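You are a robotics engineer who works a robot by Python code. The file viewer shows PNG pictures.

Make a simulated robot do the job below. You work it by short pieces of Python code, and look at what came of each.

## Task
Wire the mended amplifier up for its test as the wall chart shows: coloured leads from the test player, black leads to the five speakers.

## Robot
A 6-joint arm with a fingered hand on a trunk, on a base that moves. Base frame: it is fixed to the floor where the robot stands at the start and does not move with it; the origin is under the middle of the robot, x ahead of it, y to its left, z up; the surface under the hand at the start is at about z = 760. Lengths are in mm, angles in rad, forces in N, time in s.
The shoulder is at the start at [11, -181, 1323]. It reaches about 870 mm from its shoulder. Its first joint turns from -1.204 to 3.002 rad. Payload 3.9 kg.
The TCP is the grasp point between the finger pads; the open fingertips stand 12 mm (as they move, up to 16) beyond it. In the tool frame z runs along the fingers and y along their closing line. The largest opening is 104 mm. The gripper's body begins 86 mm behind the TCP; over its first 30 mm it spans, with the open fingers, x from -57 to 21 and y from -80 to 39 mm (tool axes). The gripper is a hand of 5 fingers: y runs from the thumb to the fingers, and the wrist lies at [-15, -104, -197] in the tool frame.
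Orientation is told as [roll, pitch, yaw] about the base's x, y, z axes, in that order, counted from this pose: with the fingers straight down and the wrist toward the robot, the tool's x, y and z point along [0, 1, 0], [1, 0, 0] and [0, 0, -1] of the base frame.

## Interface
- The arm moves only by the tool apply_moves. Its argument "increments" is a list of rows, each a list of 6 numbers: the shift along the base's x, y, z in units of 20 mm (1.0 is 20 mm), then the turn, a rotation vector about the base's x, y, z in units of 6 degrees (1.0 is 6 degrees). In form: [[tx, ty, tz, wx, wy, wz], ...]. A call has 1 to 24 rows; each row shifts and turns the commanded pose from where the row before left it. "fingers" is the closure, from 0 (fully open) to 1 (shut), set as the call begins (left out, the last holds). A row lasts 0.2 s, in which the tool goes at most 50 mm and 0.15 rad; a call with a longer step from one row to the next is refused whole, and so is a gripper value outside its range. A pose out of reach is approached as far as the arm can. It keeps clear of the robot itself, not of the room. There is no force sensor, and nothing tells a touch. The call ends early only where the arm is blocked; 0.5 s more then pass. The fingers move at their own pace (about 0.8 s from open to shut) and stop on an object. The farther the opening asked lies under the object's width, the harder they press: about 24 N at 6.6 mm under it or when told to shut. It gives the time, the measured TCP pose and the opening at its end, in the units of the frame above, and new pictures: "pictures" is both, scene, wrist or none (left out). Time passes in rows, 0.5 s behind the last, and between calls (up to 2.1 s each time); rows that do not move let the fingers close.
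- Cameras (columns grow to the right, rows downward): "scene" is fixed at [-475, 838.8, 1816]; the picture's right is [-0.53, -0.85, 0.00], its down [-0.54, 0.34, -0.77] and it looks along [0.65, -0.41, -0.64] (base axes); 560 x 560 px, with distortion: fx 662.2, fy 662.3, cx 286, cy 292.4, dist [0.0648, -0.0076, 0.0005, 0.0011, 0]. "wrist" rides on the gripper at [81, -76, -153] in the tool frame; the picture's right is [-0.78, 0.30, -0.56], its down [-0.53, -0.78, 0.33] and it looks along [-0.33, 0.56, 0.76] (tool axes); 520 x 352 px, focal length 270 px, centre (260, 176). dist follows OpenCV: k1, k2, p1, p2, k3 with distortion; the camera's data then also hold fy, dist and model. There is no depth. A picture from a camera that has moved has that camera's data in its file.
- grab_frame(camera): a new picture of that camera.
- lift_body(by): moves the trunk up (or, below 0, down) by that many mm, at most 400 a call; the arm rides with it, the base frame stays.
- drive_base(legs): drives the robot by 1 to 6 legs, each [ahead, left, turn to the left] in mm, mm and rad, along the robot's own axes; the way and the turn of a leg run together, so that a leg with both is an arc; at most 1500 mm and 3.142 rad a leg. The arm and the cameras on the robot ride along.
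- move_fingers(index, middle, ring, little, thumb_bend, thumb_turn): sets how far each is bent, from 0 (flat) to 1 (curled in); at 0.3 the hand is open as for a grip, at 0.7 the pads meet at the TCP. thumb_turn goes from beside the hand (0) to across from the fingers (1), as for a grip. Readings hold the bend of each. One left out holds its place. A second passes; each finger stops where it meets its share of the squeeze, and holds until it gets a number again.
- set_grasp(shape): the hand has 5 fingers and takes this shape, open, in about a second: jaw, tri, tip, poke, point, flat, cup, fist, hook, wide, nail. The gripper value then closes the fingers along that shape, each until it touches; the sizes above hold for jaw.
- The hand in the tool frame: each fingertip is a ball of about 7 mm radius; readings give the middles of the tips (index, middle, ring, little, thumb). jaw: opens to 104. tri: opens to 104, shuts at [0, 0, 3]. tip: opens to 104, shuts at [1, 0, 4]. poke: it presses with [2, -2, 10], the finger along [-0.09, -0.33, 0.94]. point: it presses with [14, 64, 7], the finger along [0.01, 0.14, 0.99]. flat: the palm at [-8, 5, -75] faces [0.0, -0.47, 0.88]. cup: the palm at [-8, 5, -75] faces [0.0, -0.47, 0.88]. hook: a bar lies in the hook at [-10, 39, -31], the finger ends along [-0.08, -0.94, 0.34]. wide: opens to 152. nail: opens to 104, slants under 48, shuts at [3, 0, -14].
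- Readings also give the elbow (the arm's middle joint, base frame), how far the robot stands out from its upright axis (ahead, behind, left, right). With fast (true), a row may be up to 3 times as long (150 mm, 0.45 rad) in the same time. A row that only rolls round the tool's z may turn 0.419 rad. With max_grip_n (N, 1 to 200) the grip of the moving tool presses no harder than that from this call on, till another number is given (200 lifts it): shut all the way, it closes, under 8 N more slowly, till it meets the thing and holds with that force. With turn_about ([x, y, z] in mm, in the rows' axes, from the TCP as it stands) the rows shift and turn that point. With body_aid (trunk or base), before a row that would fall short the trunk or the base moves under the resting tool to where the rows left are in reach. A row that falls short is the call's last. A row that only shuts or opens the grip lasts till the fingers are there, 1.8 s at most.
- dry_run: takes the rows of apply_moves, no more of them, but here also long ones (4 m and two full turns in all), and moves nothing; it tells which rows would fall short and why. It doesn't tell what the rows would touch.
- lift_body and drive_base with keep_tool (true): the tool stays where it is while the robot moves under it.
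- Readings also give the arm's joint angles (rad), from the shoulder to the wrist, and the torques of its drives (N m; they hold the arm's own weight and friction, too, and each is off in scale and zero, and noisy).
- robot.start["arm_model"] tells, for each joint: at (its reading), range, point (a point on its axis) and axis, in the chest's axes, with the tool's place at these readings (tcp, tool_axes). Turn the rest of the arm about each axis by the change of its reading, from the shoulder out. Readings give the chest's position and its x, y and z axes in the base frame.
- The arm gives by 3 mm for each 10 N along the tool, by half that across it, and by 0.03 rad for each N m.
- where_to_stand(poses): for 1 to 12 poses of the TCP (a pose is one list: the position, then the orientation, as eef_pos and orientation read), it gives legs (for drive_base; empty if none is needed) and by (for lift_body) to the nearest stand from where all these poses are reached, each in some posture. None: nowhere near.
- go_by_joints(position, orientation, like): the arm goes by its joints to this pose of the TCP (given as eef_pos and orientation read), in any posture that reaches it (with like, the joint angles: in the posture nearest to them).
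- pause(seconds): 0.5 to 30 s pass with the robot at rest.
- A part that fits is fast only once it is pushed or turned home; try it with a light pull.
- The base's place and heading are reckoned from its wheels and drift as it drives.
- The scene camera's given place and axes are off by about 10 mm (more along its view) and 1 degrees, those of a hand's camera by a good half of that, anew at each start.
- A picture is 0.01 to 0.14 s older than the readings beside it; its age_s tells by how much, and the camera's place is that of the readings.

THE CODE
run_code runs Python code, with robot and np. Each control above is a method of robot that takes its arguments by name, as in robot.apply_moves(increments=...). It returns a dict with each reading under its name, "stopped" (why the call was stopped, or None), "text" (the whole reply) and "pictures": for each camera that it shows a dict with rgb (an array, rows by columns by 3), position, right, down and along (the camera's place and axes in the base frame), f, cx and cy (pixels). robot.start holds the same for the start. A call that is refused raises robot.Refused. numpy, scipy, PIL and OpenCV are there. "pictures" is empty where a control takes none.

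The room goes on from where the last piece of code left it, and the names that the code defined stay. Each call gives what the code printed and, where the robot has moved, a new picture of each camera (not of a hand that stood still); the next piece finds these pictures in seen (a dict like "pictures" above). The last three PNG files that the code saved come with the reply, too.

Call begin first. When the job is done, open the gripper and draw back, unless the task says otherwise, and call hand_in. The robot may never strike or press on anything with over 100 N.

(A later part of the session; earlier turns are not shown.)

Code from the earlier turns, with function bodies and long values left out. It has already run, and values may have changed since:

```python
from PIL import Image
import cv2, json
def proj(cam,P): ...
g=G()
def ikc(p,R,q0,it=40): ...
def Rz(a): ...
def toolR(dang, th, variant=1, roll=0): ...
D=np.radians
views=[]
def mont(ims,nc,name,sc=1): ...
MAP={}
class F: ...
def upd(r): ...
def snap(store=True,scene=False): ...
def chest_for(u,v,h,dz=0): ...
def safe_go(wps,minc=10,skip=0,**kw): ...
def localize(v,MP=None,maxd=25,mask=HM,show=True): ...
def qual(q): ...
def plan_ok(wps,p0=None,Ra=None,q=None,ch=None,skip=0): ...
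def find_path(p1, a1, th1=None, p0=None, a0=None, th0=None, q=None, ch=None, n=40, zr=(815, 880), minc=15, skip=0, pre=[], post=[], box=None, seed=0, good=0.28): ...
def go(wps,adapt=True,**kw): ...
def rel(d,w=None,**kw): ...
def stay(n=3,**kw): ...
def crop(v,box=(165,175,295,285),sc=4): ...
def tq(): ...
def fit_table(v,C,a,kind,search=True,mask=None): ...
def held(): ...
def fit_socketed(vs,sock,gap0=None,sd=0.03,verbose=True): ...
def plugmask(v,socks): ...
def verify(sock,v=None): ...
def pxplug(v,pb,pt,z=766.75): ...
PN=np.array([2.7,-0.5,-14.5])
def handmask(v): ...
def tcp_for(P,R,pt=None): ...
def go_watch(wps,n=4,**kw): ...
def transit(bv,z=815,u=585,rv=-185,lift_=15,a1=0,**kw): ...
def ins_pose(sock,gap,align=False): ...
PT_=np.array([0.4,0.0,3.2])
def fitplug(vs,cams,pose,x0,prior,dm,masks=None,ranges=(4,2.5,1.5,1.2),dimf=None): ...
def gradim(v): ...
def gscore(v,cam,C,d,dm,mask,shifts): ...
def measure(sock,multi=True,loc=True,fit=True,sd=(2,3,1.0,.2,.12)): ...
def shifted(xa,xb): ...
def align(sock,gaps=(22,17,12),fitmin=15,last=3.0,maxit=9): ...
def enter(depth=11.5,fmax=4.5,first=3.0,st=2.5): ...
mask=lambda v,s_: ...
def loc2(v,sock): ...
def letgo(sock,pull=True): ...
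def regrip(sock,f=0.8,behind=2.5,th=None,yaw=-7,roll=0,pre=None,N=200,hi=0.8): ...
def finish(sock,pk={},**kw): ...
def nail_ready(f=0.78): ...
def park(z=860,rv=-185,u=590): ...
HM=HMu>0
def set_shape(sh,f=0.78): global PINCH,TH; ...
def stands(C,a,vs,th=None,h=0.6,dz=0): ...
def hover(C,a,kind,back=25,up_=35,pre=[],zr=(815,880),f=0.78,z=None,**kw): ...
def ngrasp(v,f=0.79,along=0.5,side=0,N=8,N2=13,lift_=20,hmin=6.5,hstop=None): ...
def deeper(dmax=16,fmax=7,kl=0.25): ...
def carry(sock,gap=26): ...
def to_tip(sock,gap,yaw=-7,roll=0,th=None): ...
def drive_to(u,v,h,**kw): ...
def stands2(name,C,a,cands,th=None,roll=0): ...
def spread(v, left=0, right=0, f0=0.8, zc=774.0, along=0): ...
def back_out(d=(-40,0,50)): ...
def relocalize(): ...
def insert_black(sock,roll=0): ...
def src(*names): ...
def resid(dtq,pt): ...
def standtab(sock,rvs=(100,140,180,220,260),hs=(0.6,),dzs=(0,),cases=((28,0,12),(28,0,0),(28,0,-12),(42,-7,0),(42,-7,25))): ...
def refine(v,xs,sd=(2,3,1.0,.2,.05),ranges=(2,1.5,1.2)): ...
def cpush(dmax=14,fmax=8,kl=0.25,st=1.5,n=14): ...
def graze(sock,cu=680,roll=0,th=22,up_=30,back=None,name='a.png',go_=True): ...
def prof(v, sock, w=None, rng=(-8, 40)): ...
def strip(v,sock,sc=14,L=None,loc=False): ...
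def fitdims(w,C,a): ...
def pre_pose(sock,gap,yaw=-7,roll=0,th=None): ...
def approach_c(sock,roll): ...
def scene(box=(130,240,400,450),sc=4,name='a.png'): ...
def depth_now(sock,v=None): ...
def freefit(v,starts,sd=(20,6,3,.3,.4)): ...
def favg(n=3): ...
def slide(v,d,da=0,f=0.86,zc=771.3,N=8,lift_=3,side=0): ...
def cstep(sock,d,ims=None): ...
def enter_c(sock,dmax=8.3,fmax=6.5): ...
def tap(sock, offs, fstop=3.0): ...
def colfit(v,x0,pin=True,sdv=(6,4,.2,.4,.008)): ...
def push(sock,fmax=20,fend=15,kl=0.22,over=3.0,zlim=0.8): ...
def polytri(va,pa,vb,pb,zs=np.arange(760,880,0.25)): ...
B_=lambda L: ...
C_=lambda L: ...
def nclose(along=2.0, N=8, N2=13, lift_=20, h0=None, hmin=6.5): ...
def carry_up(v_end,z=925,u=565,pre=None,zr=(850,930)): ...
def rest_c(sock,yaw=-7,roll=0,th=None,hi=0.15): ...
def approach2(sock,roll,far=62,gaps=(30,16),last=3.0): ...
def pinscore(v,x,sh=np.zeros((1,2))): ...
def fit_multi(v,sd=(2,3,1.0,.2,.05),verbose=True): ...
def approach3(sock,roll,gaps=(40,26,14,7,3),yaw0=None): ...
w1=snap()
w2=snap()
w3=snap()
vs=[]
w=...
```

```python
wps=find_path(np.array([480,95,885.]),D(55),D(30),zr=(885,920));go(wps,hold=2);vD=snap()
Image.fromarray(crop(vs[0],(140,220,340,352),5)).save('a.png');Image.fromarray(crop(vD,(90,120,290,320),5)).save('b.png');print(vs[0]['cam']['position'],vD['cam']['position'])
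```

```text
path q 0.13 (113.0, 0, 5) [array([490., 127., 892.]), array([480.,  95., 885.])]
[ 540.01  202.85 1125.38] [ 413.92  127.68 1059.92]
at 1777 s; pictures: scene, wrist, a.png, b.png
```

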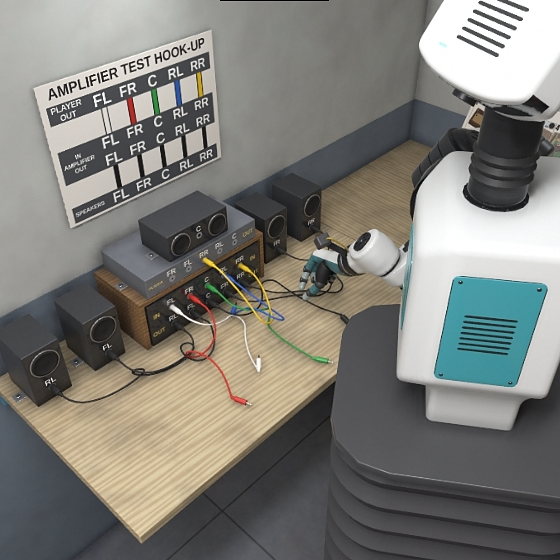

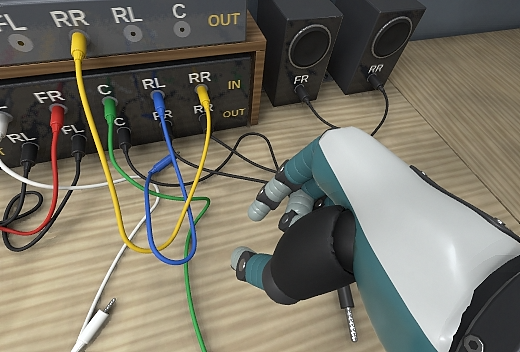

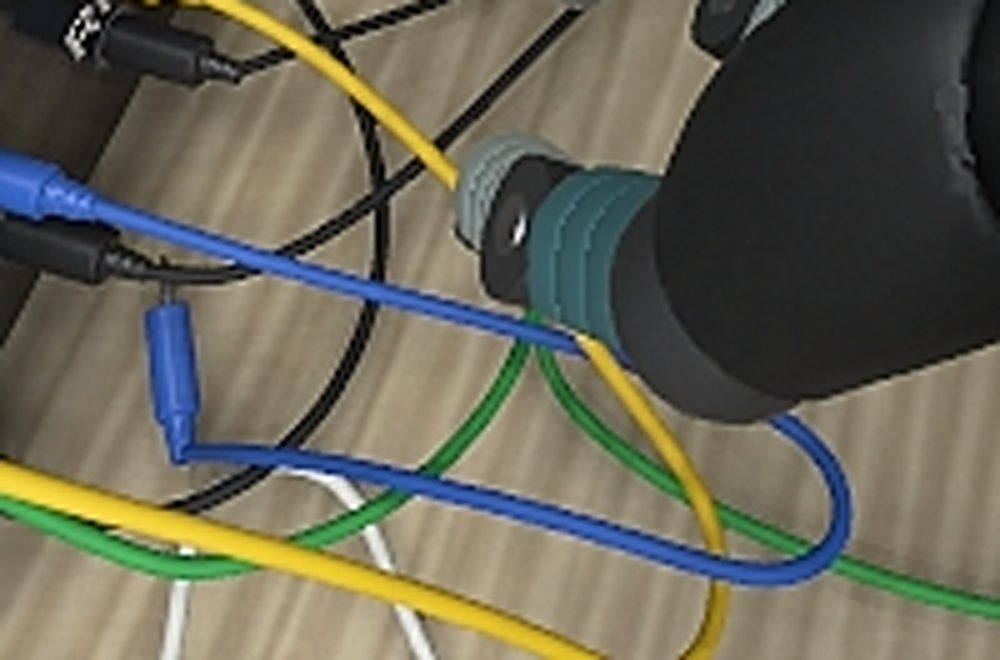

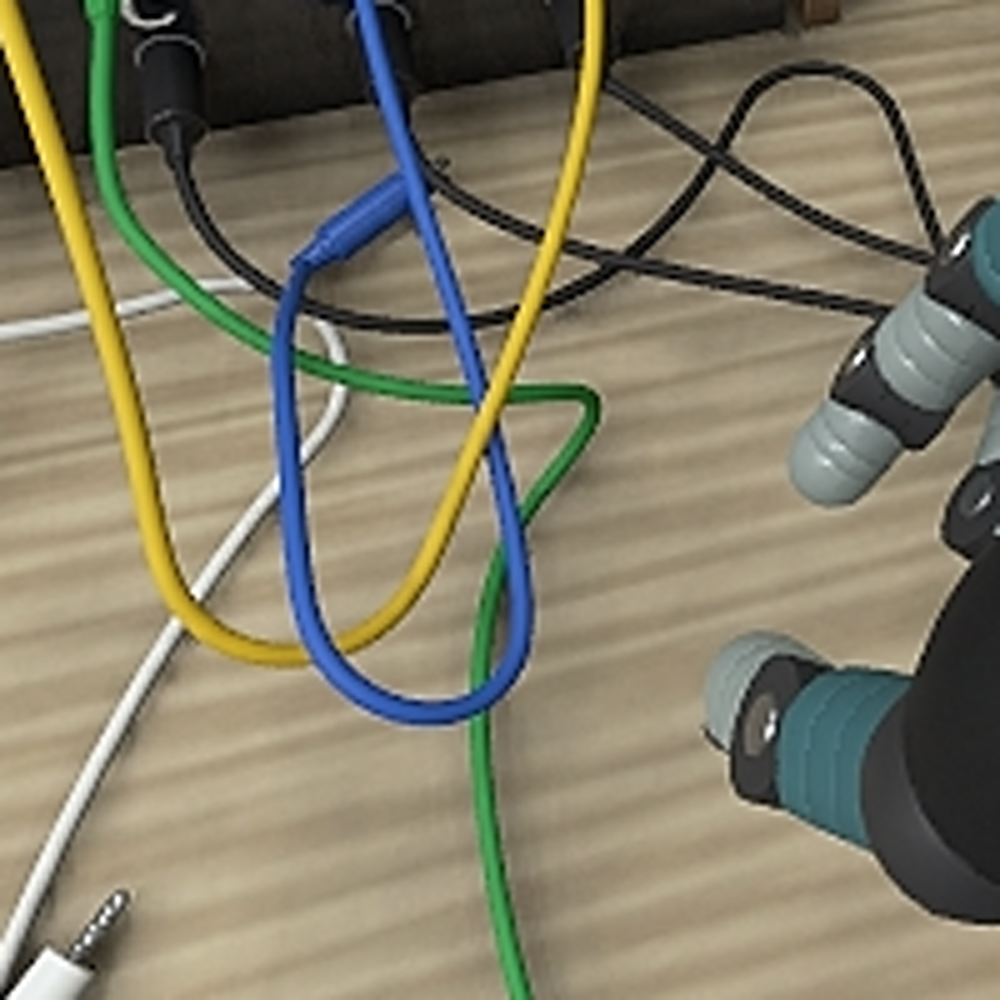

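```python
A_=lambda L:[(140+x/5-.4,220+y/5-.4) for x,y in L];D_=lambda L:[(90+x/5-.4,120+y/5-.4) for x,y in L]
blueA=A_([(185,453),(300,462),(420,485),(550,522),(680,558),(760,575),(815,562),(842,515),(828,465),(780,418),(680,380),(585,347),(400,297),(200,240)])
print('blue');BL=polytri(vD,D_([(298,270),(284,360),(288,460),(297,570),(320,650),(365,697),(425,714),(485,698),(518,650),(519,560),(497,450),(460,330)]),vs[0],blueA)
print('yellow');polytri(vD,D_([(490,420),(440,540),(380,625),(290,655),(200,625),(150,520),(120,400)]),vs[0],A_([(450,175),(585,340),(660,450),(708,520),(720,590),(700,655),(660,675),(590,660),(300,565),(0,470)]))
print('plug');polytri(vD,D_([(303,262),(435,165)]),vs[0],A_([(183,458),(168,310),(163,262)]));
```

```text
blue
[631.7 174.8 773. ] 0.0
[573.1 171.4 822.5] 0.1
[546.  171.3 830.8] 0.0
[501.5 162.9 877.8] 0.0
[503.7 167.6 842.8] 0.0
[505.2 166.6 813. ] 0.1
[494.  155.3 827.8] 0.0
[496.1 146.  821. ] 0.1
[504.6 139.2 816.2] 0.1
[523.3 135.9 812.5] 0.1
[546.6 135.7 814.2] 0.1
[572.  137.7 821. ] 0.1
yellow
[550.8 135.6 819.2] 0.0
[531.3 149.4 813. ] 0.1
[516.8 162.1 815. ] 0.1
[536.5 188.  765.2] 0.0
[520.9 189.4 826. ] 0.5
[518.1 183.  871.5] 0.0
[551.7 191.9 853.2] 0.2
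plug
[638.6 174.4 766.8] 0.2
[661.7 137.7 767. ] 0.0
at 1777 s; pictures: none, as the robot has not moved
```

```python
drive_to(15,255,0.6,keep_tool=True)
R=toolR(D(90),D(25));P=np.array([494.,152,824]);p=P-R@PT_
wps=find_path(p+[0,-8,50],D(90),D(25),zr=(875,900),post=[(p+[0,-3,24],R)]);go(wps,hold=2,fingers=0.86);v=snap()
im=v['rgb'].copy()
for Q in BL[4:10]: cv2.circle(im,tuple(np.round(proj(v['cam'],Q)[0]).astype(int)),1,(255,0,255),-1)
Image.fromarray(im[130:310,160:360]).resize((1000,900),Image.BICUBIC).save('a.png')
```

```text
base [ 16.42 251.92   0.6 ] tcp [480.36  95.77 884.43]
path q 0.46 (78.7, 0, 5) [array([487., 119., 881.]), array([494., 142., 877.]), array([494., 147., 851.])]
at 1782 s; pictures: scene, wrist, a.png
```

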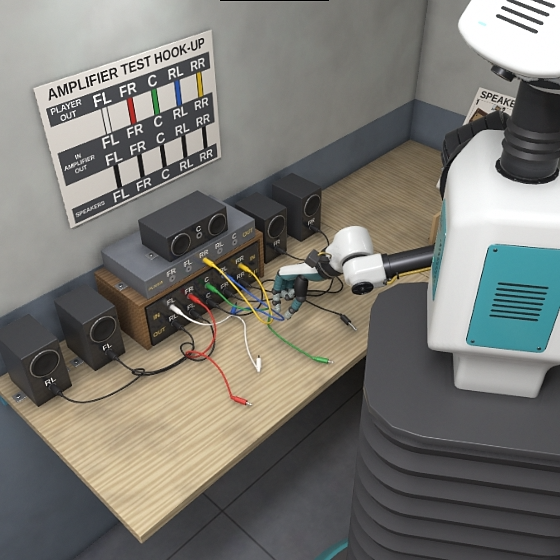

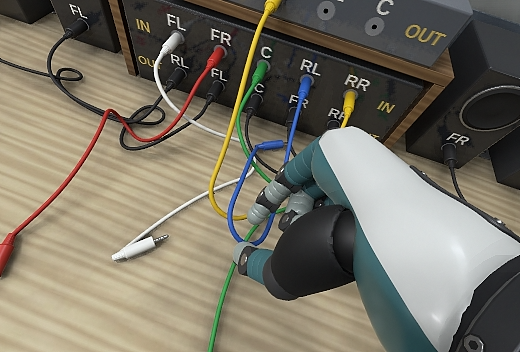

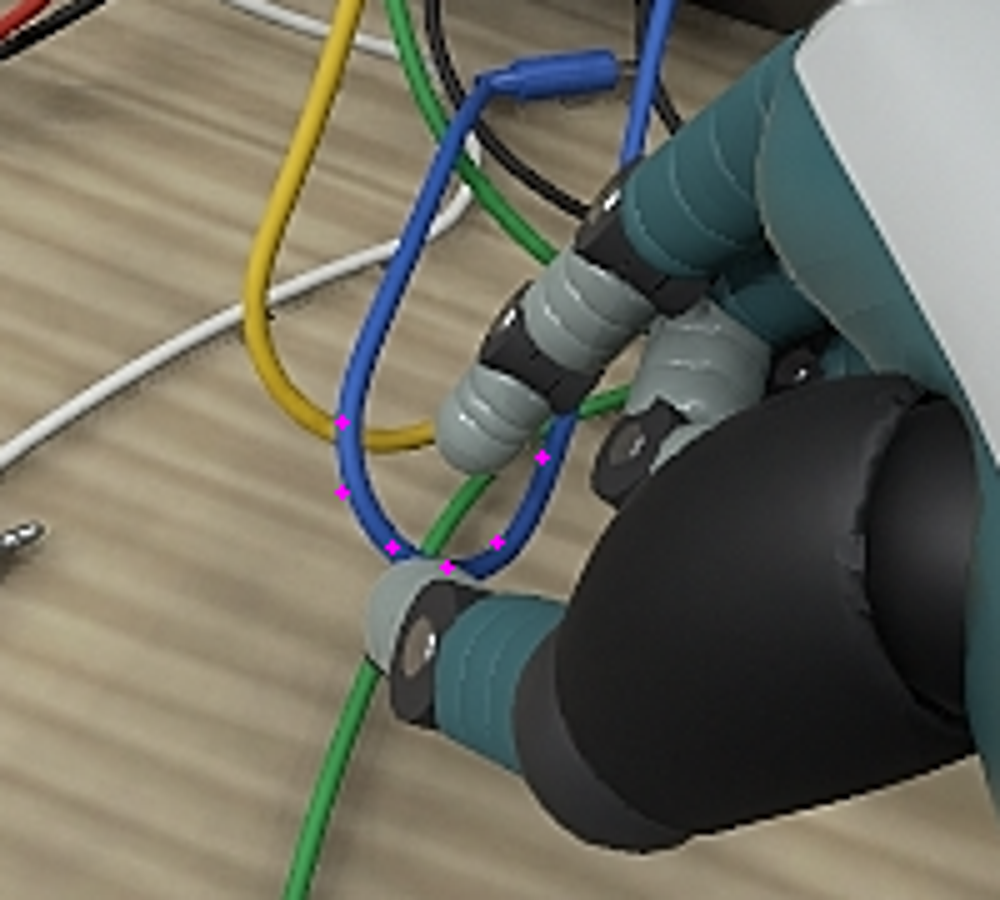

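```python
e=p-v['p'];rel([e[0]-3,e[1]+1,e[2]-13],step=6,hold=1);w1=snap();stay(5,fingers=1,max_grip_n=6);w2=snap();print(g.tips[[0,4]].ravel())
T=tq();rel([-12,2,28],step=6,hold=1);w3=snap()
mont([crop(w,(150,130,330,310),3) for w in (w1,w2,w3)],3,'b.png')
```

```text
[ 2.2  6.4  3.6 -0.2 -4.7  2.7]
at 1787 s; pictures: scene, wrist, b.png
```

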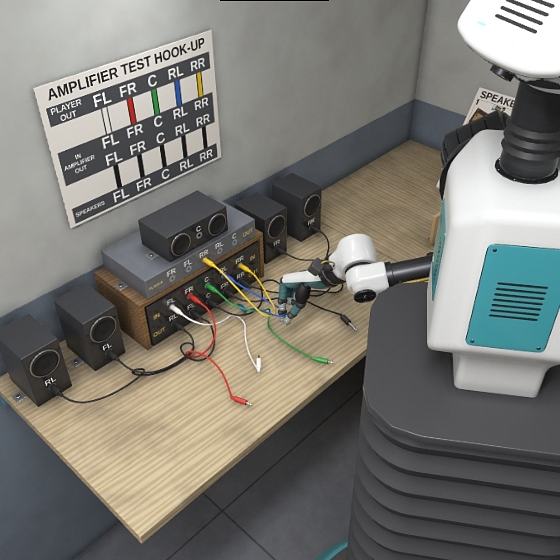

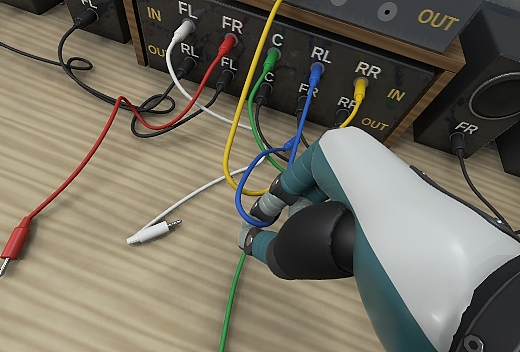

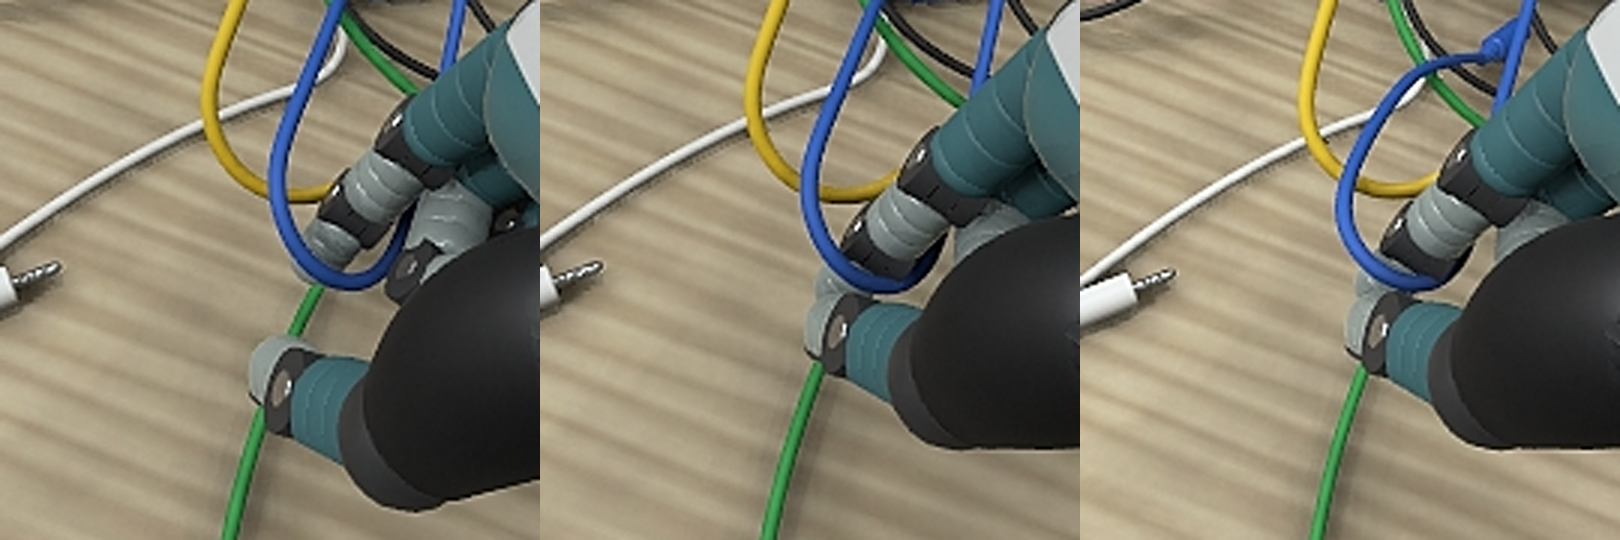

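```python
ims=[]
for q in ((465,158,870),(448,164,888),(432,170,898)):
    safe_go([(np.array(q,float),g.cR)],step=7,hold=1);w=snap();ims.append(crop(w,(120,60,360,300),2));print(g.p,g.p-g.cp,g.tips[[0,4]].ravel())
mont(ims,3,'b.png');scene()
```

```text
[467.66 158.44 869.83] [ 2.13  0.35 -0.14] [ 1.5  9.   4.8 -0.1 -1.9  1.3]
[447.24 163.37 888.03] [-0.63 -0.53  0.03] [ 1.2  6.8  5.6  0.2 -1.8  2. ]
[432.23 168.59 899.03] [ 0.19 -1.18  0.86] [ 1.2  6.8  5.6  0.2 -1.8  2. ]
at 1793 s; pictures: scene, wrist, b.png, a.png
```

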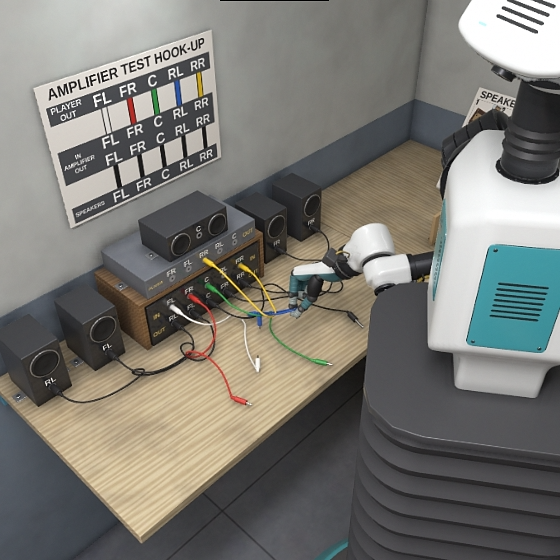

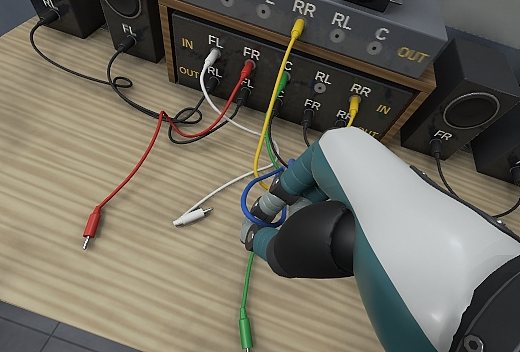

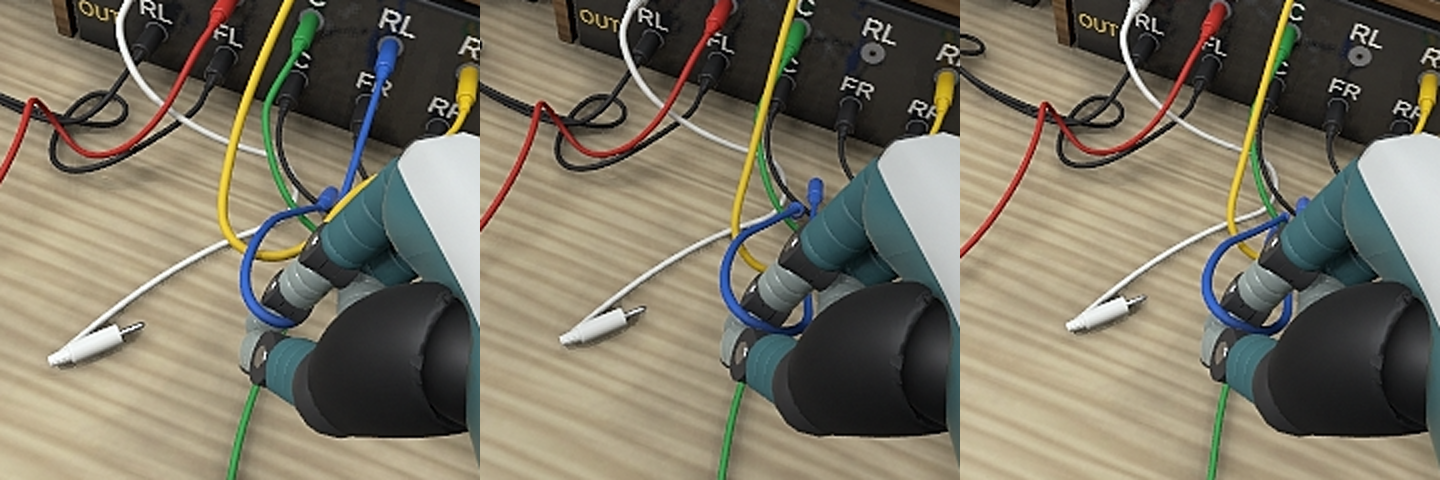

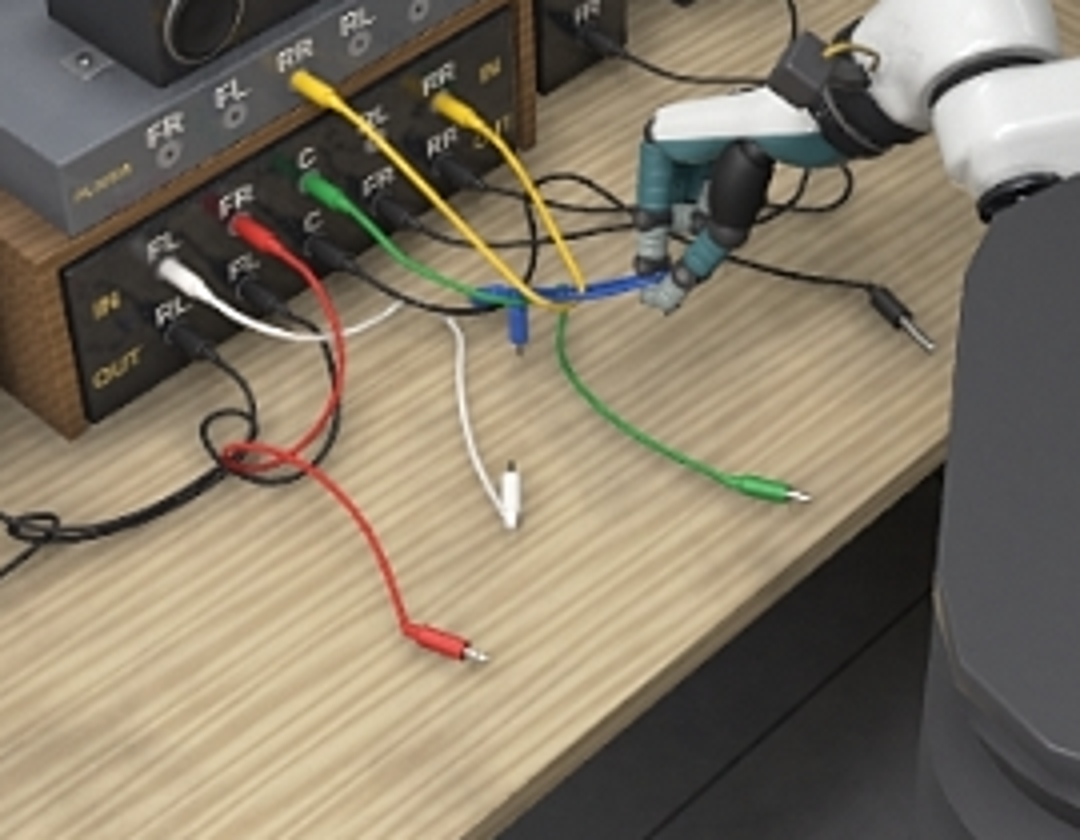

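```python
del g.done['IN_RL']
scene((200,260,340,360),8,'b.png')
w=snap();Image.fromarray(crop(w,(200,90,360,270),6)).save('a.png')
```

```text
at 1795 s; pictures: b.png, a.png
```

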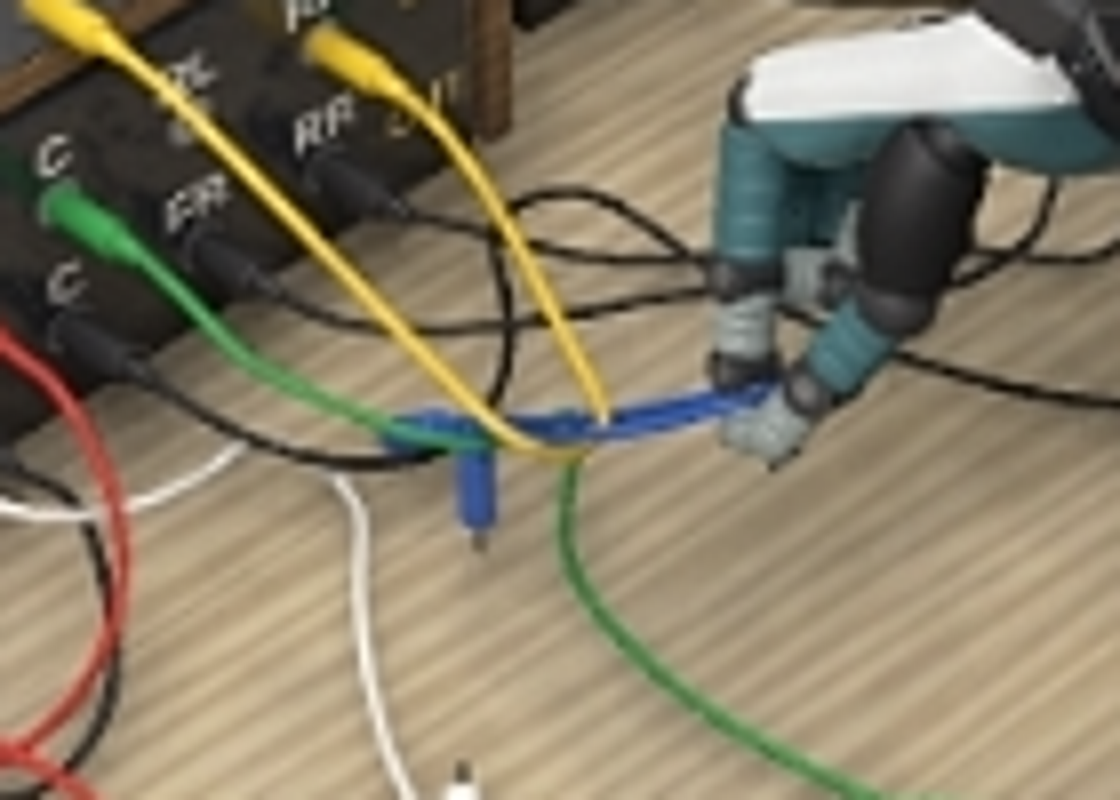

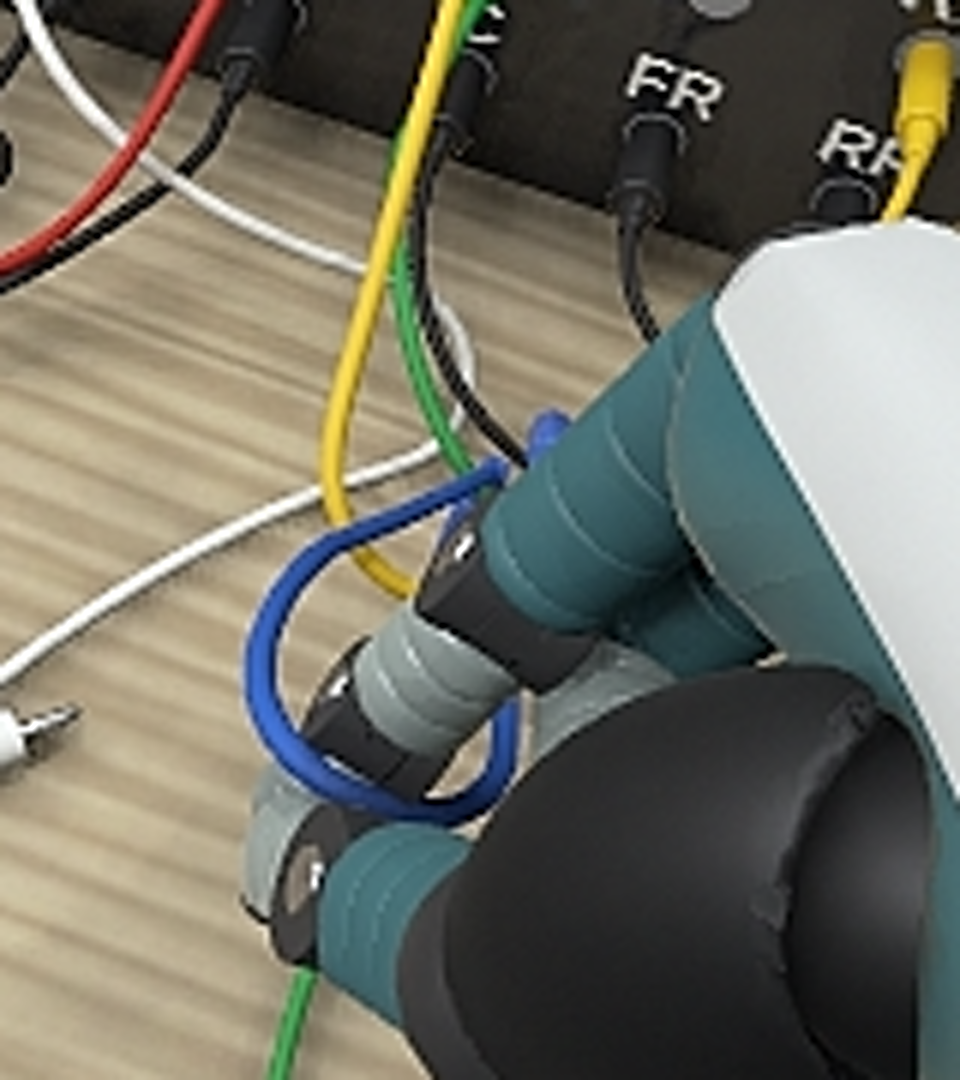

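```python
ims=[]
def sc_crop(box=(200,240,350,380),k=4):
    s=robot.grab_frame(camera='scene')['pictures']['scene']['rgb'];x0,y0,x1,y1=box
    return np.array(Image.fromarray(s[y0:y1,x0:x1]).resize(((x1-x0)*k,(y1-y0)*k),Image.BICUBIC))
for q in ((434,172,920),(434,176,942),(428,182,960)):
    safe_go([(np.array(q,float),g.cR)],step=6,hold=2);ims.append(sc_crop());print(g.p,g.p-g.cp,g.tips[[0,4]].ravel())
mont(ims,3,'b.png')
```

```text
[433.63 170.62 919.73] [-0.31 -1.15 -0.22] [ 1.2  6.8  5.6  0.2 -1.8  2. ]
[433.44 176.01 941.13] [-0.47  0.   -0.72] [ 1.2  6.8  5.6  0.2 -1.8  2. ]
[428.65 181.94 960.13] [ 0.54 -0.05  0.11] [ 1.2  6.8  5.6  0.2 -1.8  2. ]
at 1803 s; pictures: scene, wrist, b.png
```

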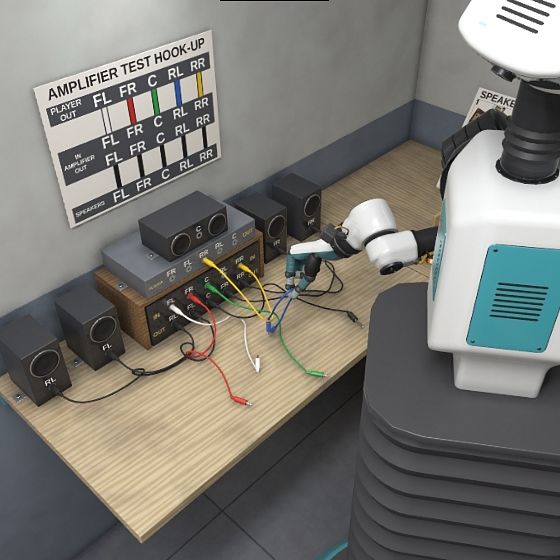

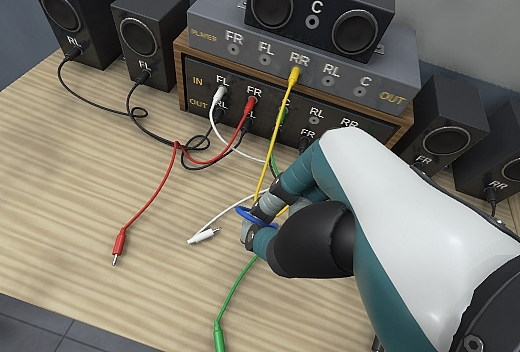

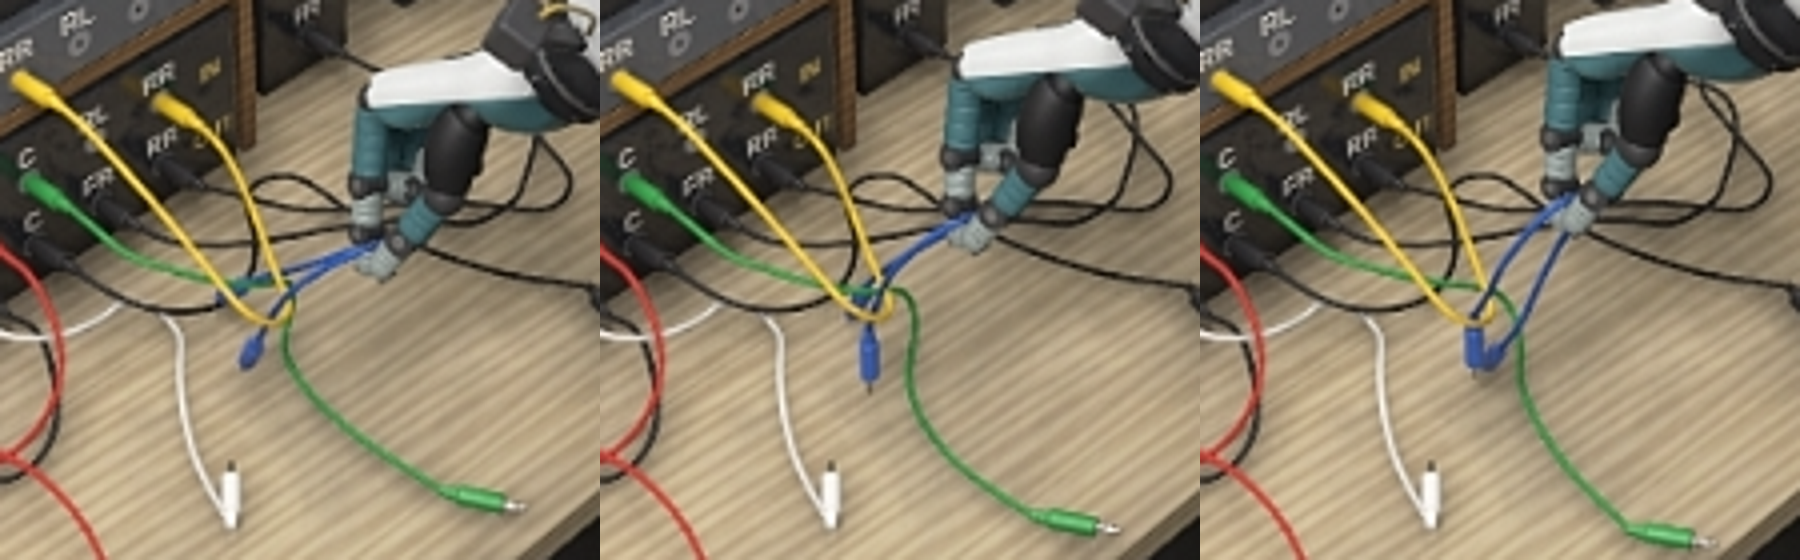

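```python
ims=[]
for q in ((440,182,978),(452,182,998),(456,184,1015)):
    safe_go([(np.array(q,float),g.cR)],step=6,hold=2);ims.append(sc_crop((200,230,350,390)));print(g.p,g.p-g.cp,g.tips[[0,4]].ravel())
mont(ims,3,'b.png')
```

```text
[440.72 182.22 978.33] [0.6  0.19 0.28] [ 1.2  6.8  5.6  0.2 -1.8  2. ]
Traceback (most recent call last):
  File "code224", line 3, in <module>
    safe_go([(np.array(q,float),g.cR)],step=6,hold=2);ims.append(sc_crop((200,230,350,390)));print(g.p,g.p-g.cp,g.tips[[0,4]].ravel())
    ~~~~~~~^^^^^^^^^^^^^^^^^^^^^^^^^^^^^^^^^^^^^^^^^^
  File "code21", line 5, in safe_go
    if m<0.02 or cl[0]<minc: raise RuntimeError('unsafe plan %s %s'%(m,cl))
                             ^^^^^^^^^^^^^^^^^^^^^^^^^^^^^^^^^^^^^^^^^^^^^^
RuntimeError: unsafe plan -9 (1000000000.0,)
at 1804 s; pictures: scene, wrist
```

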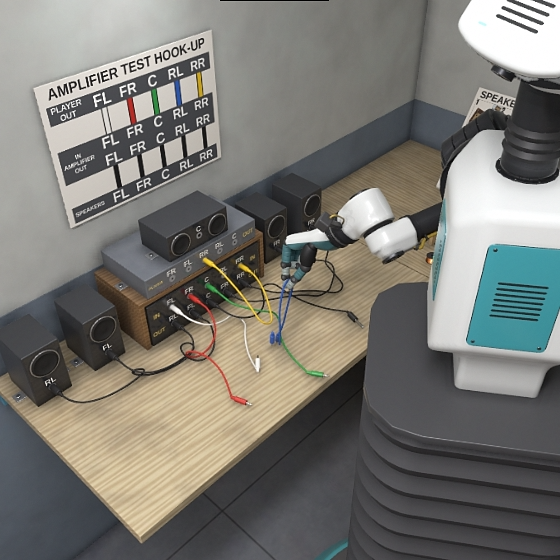

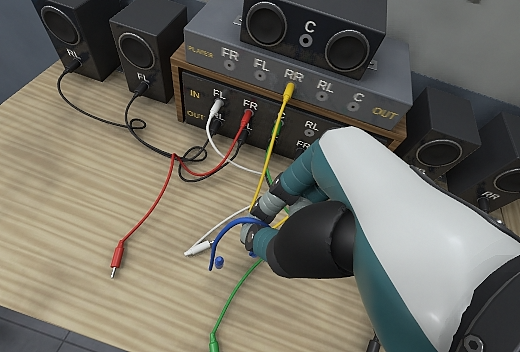

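```python
drive_to(15,385,0.6);s1=sc_crop((150,260,340,440));w=snap()
drive_to(15,520,0.6);s2=sc_crop((150,260,340,440));mont([s1,s2],2,'b.png');print(g.tips[[0,4]].ravel())
for wps in ([(np.array([412,455,962.]),g.cR),(np.array([450,457,905.]),g.cR),(np.array([510,458,840.]),g.cR),(np.array([560,458,790.]),g.cR)],):
    print(plan_ok(wps)[:2])
```

```text
base [ 19.92 388.24   0.6 ] tcp [437.61 316.99 977.73]
base [  9.13 519.96   0.6 ] tcp [432.38 449.68 977.93]
[ 1.2  6.8  5.6  0.2 -1.8  2. ]
(np.float64(0.09343128875103579), (18.0, 1, 5))
at 1811 s; pictures: scene, wrist, b.png
```

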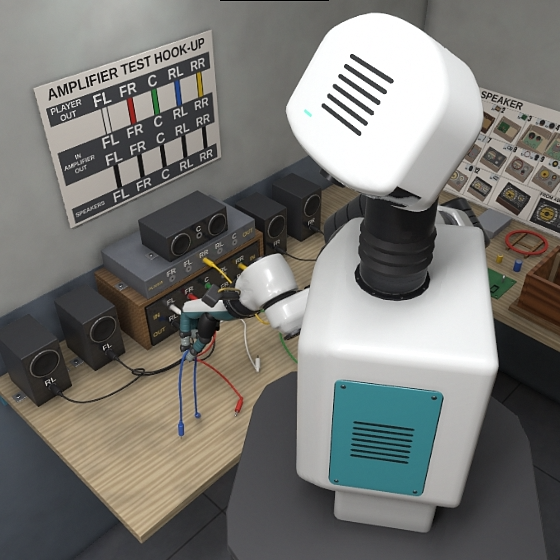

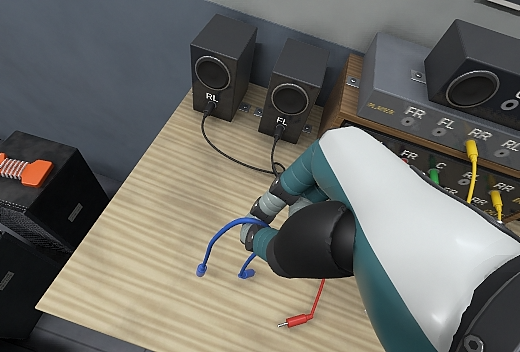

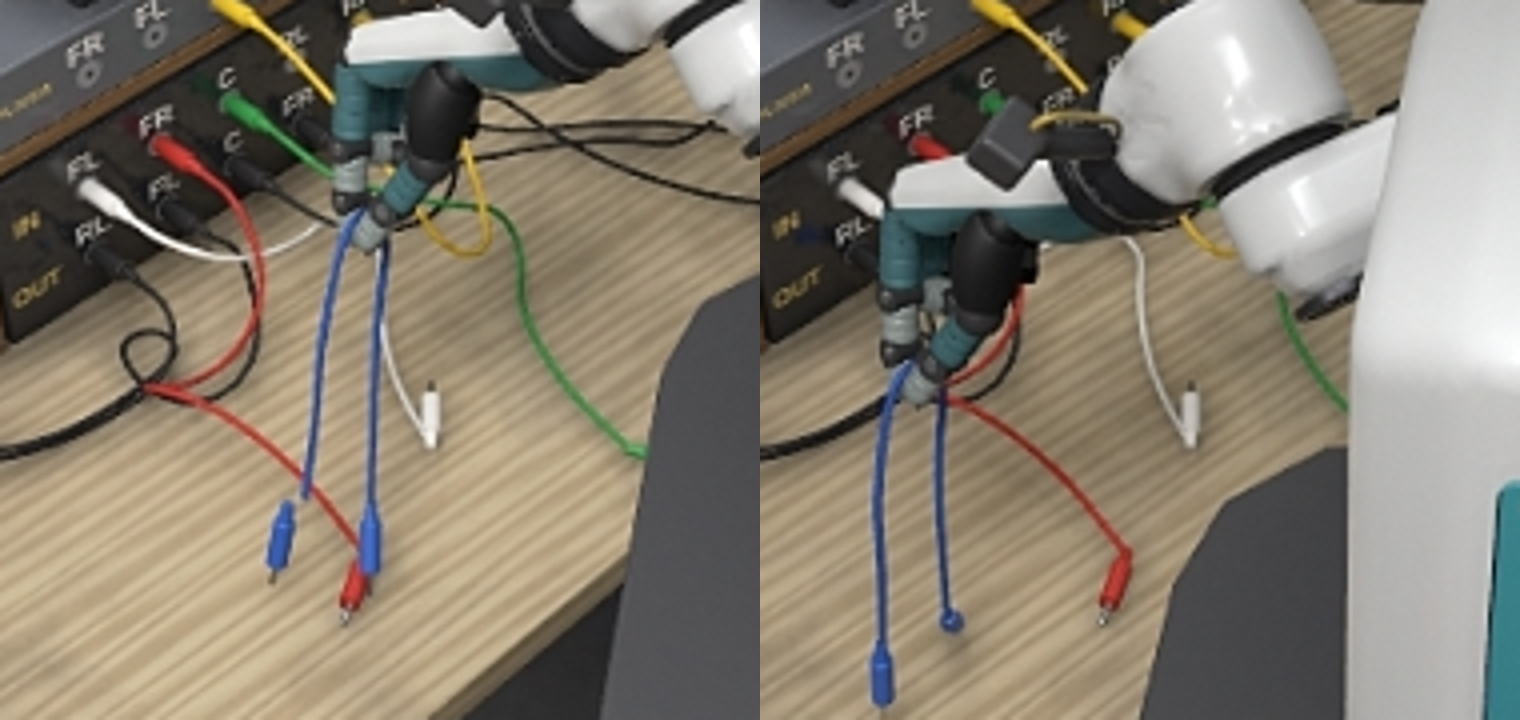

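```python
upd(robot.pause(seconds=4));ims=[]
for q in ((418,455,972),(425,456,950),(460,457,905),(505,458,850),(548,458,800)):
    safe_go([(np.array(q,float),g.cR)],step=7,hold=1);ims.append(sc_crop((110,300,300,480),3))
mont(ims,3,'b.png')
```

```text
at 1827 s; pictures: scene, wrist, b.png
```

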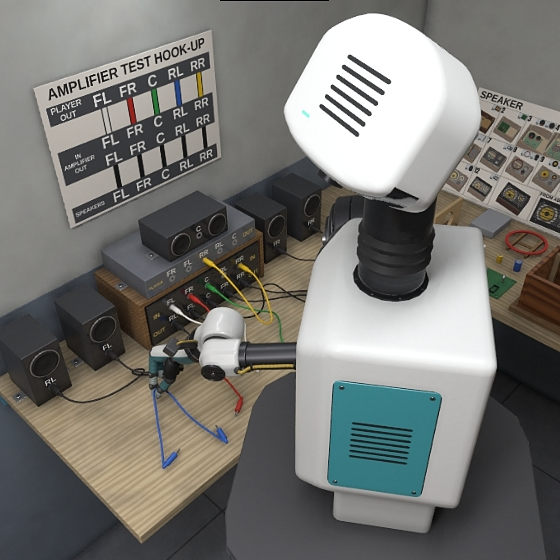

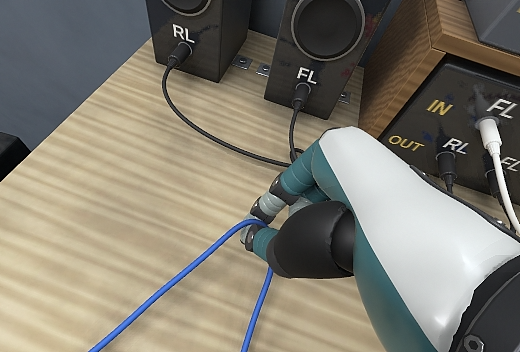

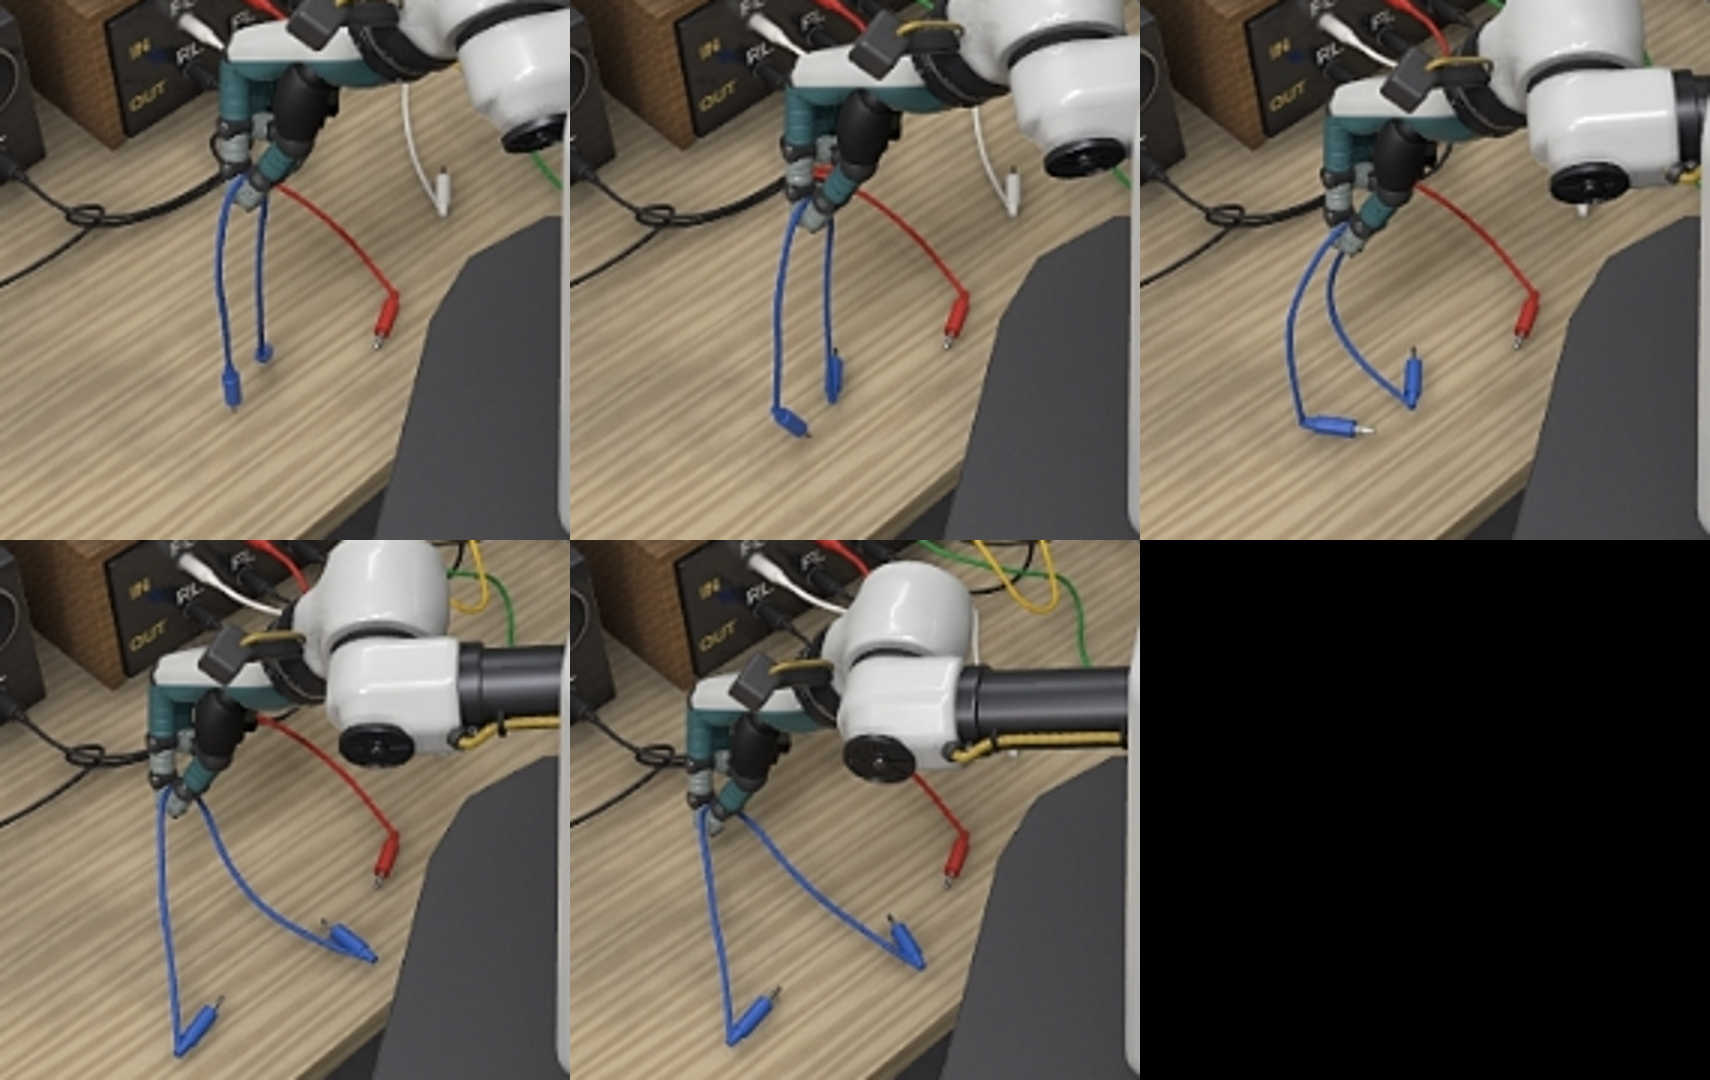

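```python
def reachtab(C,heads,rvs,dz=0,h=0.6,th=28):
    for rv in rvs:
        ch=chest_for(15,C[1]+rv,h,dz);o=[]
        for a in heads:
            R=toolR(D(a),D(th));qq=[]
            for up_ in (0,45):
                p=np.array([C[0],C[1],768+up_])-R@PN;best=-9
                for q0 in ([0.2,0.5,0,1.6,0,-1.4,1.0],[0.3,1.2,0,1.2,1.2,-1.4,-1.],[0.2,0.3,0,1.5,-.6,-1.5,2.2],[0.2,0.5,0,1.5,-.9,-1.,2.9],[0.3,1.2,0,1.2,1.2,-1.0,-2.2]):
                    q,ok=ikc(ch[1].T@(p-ch[0]),ch[1].T@R,q0)
                    if ok and q[5]<0: best=max(best,qual(q))
                qq.append(best)
            o.append('%5.2f'%min(qq))
        print('rv %4d'%rv,*o)
heads=(-100,-80,-60,-40,-20,0,120,150,180,200,220,240,260);print('       ',*['%5d'%a for a in heads])
reachtab((470,235),heads,(0,100,200,280));reachtab((410,500),heads,(-50,30))
print([j['range'] for j in robot.start['arm_model']['joints']] if 'joints' in robot.start['arm_model'] else robot.start['arm_model'].keys())
```

```text
-100   -80   -60   -40   -20     0   120   150   180   200   220   240   260
rv    0 -9.00 -9.00 -9.00 -0.14 -0.18 -0.19  0.38  0.46  0.39 -9.00 -9.00 -9.00 -9.00
rv  100 -9.00 -0.08 -0.02 -0.12 -0.02 -0.02  0.52  0.67  0.44  0.19 -9.00 -9.00 -9.00
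rv  200 -0.11 -0.10 -0.02 -0.04  0.17  0.19  0.31  0.53  0.25 -9.00 -9.00 -9.00 -0.11
rv  280 -0.06 -0.05 -0.04 -0.02  0.18  0.34  0.35  0.28 -9.00 -9.00 -9.00 -9.00 -0.06
rv  -50 -9.00 -9.00 -0.21 -0.28 -0.33 -0.36  0.17  0.30  0.28  0.20  0.05 -9.00 -9.00
rv   30 -0.17 -0.15 -0.12 -0.18 -0.23 -0.25  0.40  0.51  0.44  0.20 -0.01 -0.13 -0.17
dict_keys(['at', 'range', 'point', 'axis', 'slides', 'tcp', 'tool_axes'])
at 1827 s; pictures: none, as the robot has not moved
```

```python
ims=[]
for q in ((570,440,798),(588,418,798),(598,400,800)):
    safe_go([(np.array(q,float),g.cR)],step=6,hold=1,minc=3);ims.append(sc_crop((110,320,300,500),3))
mont(ims,3,'b.png')
```

```text
at 1834 s; pictures: scene, wrist, b.png
```

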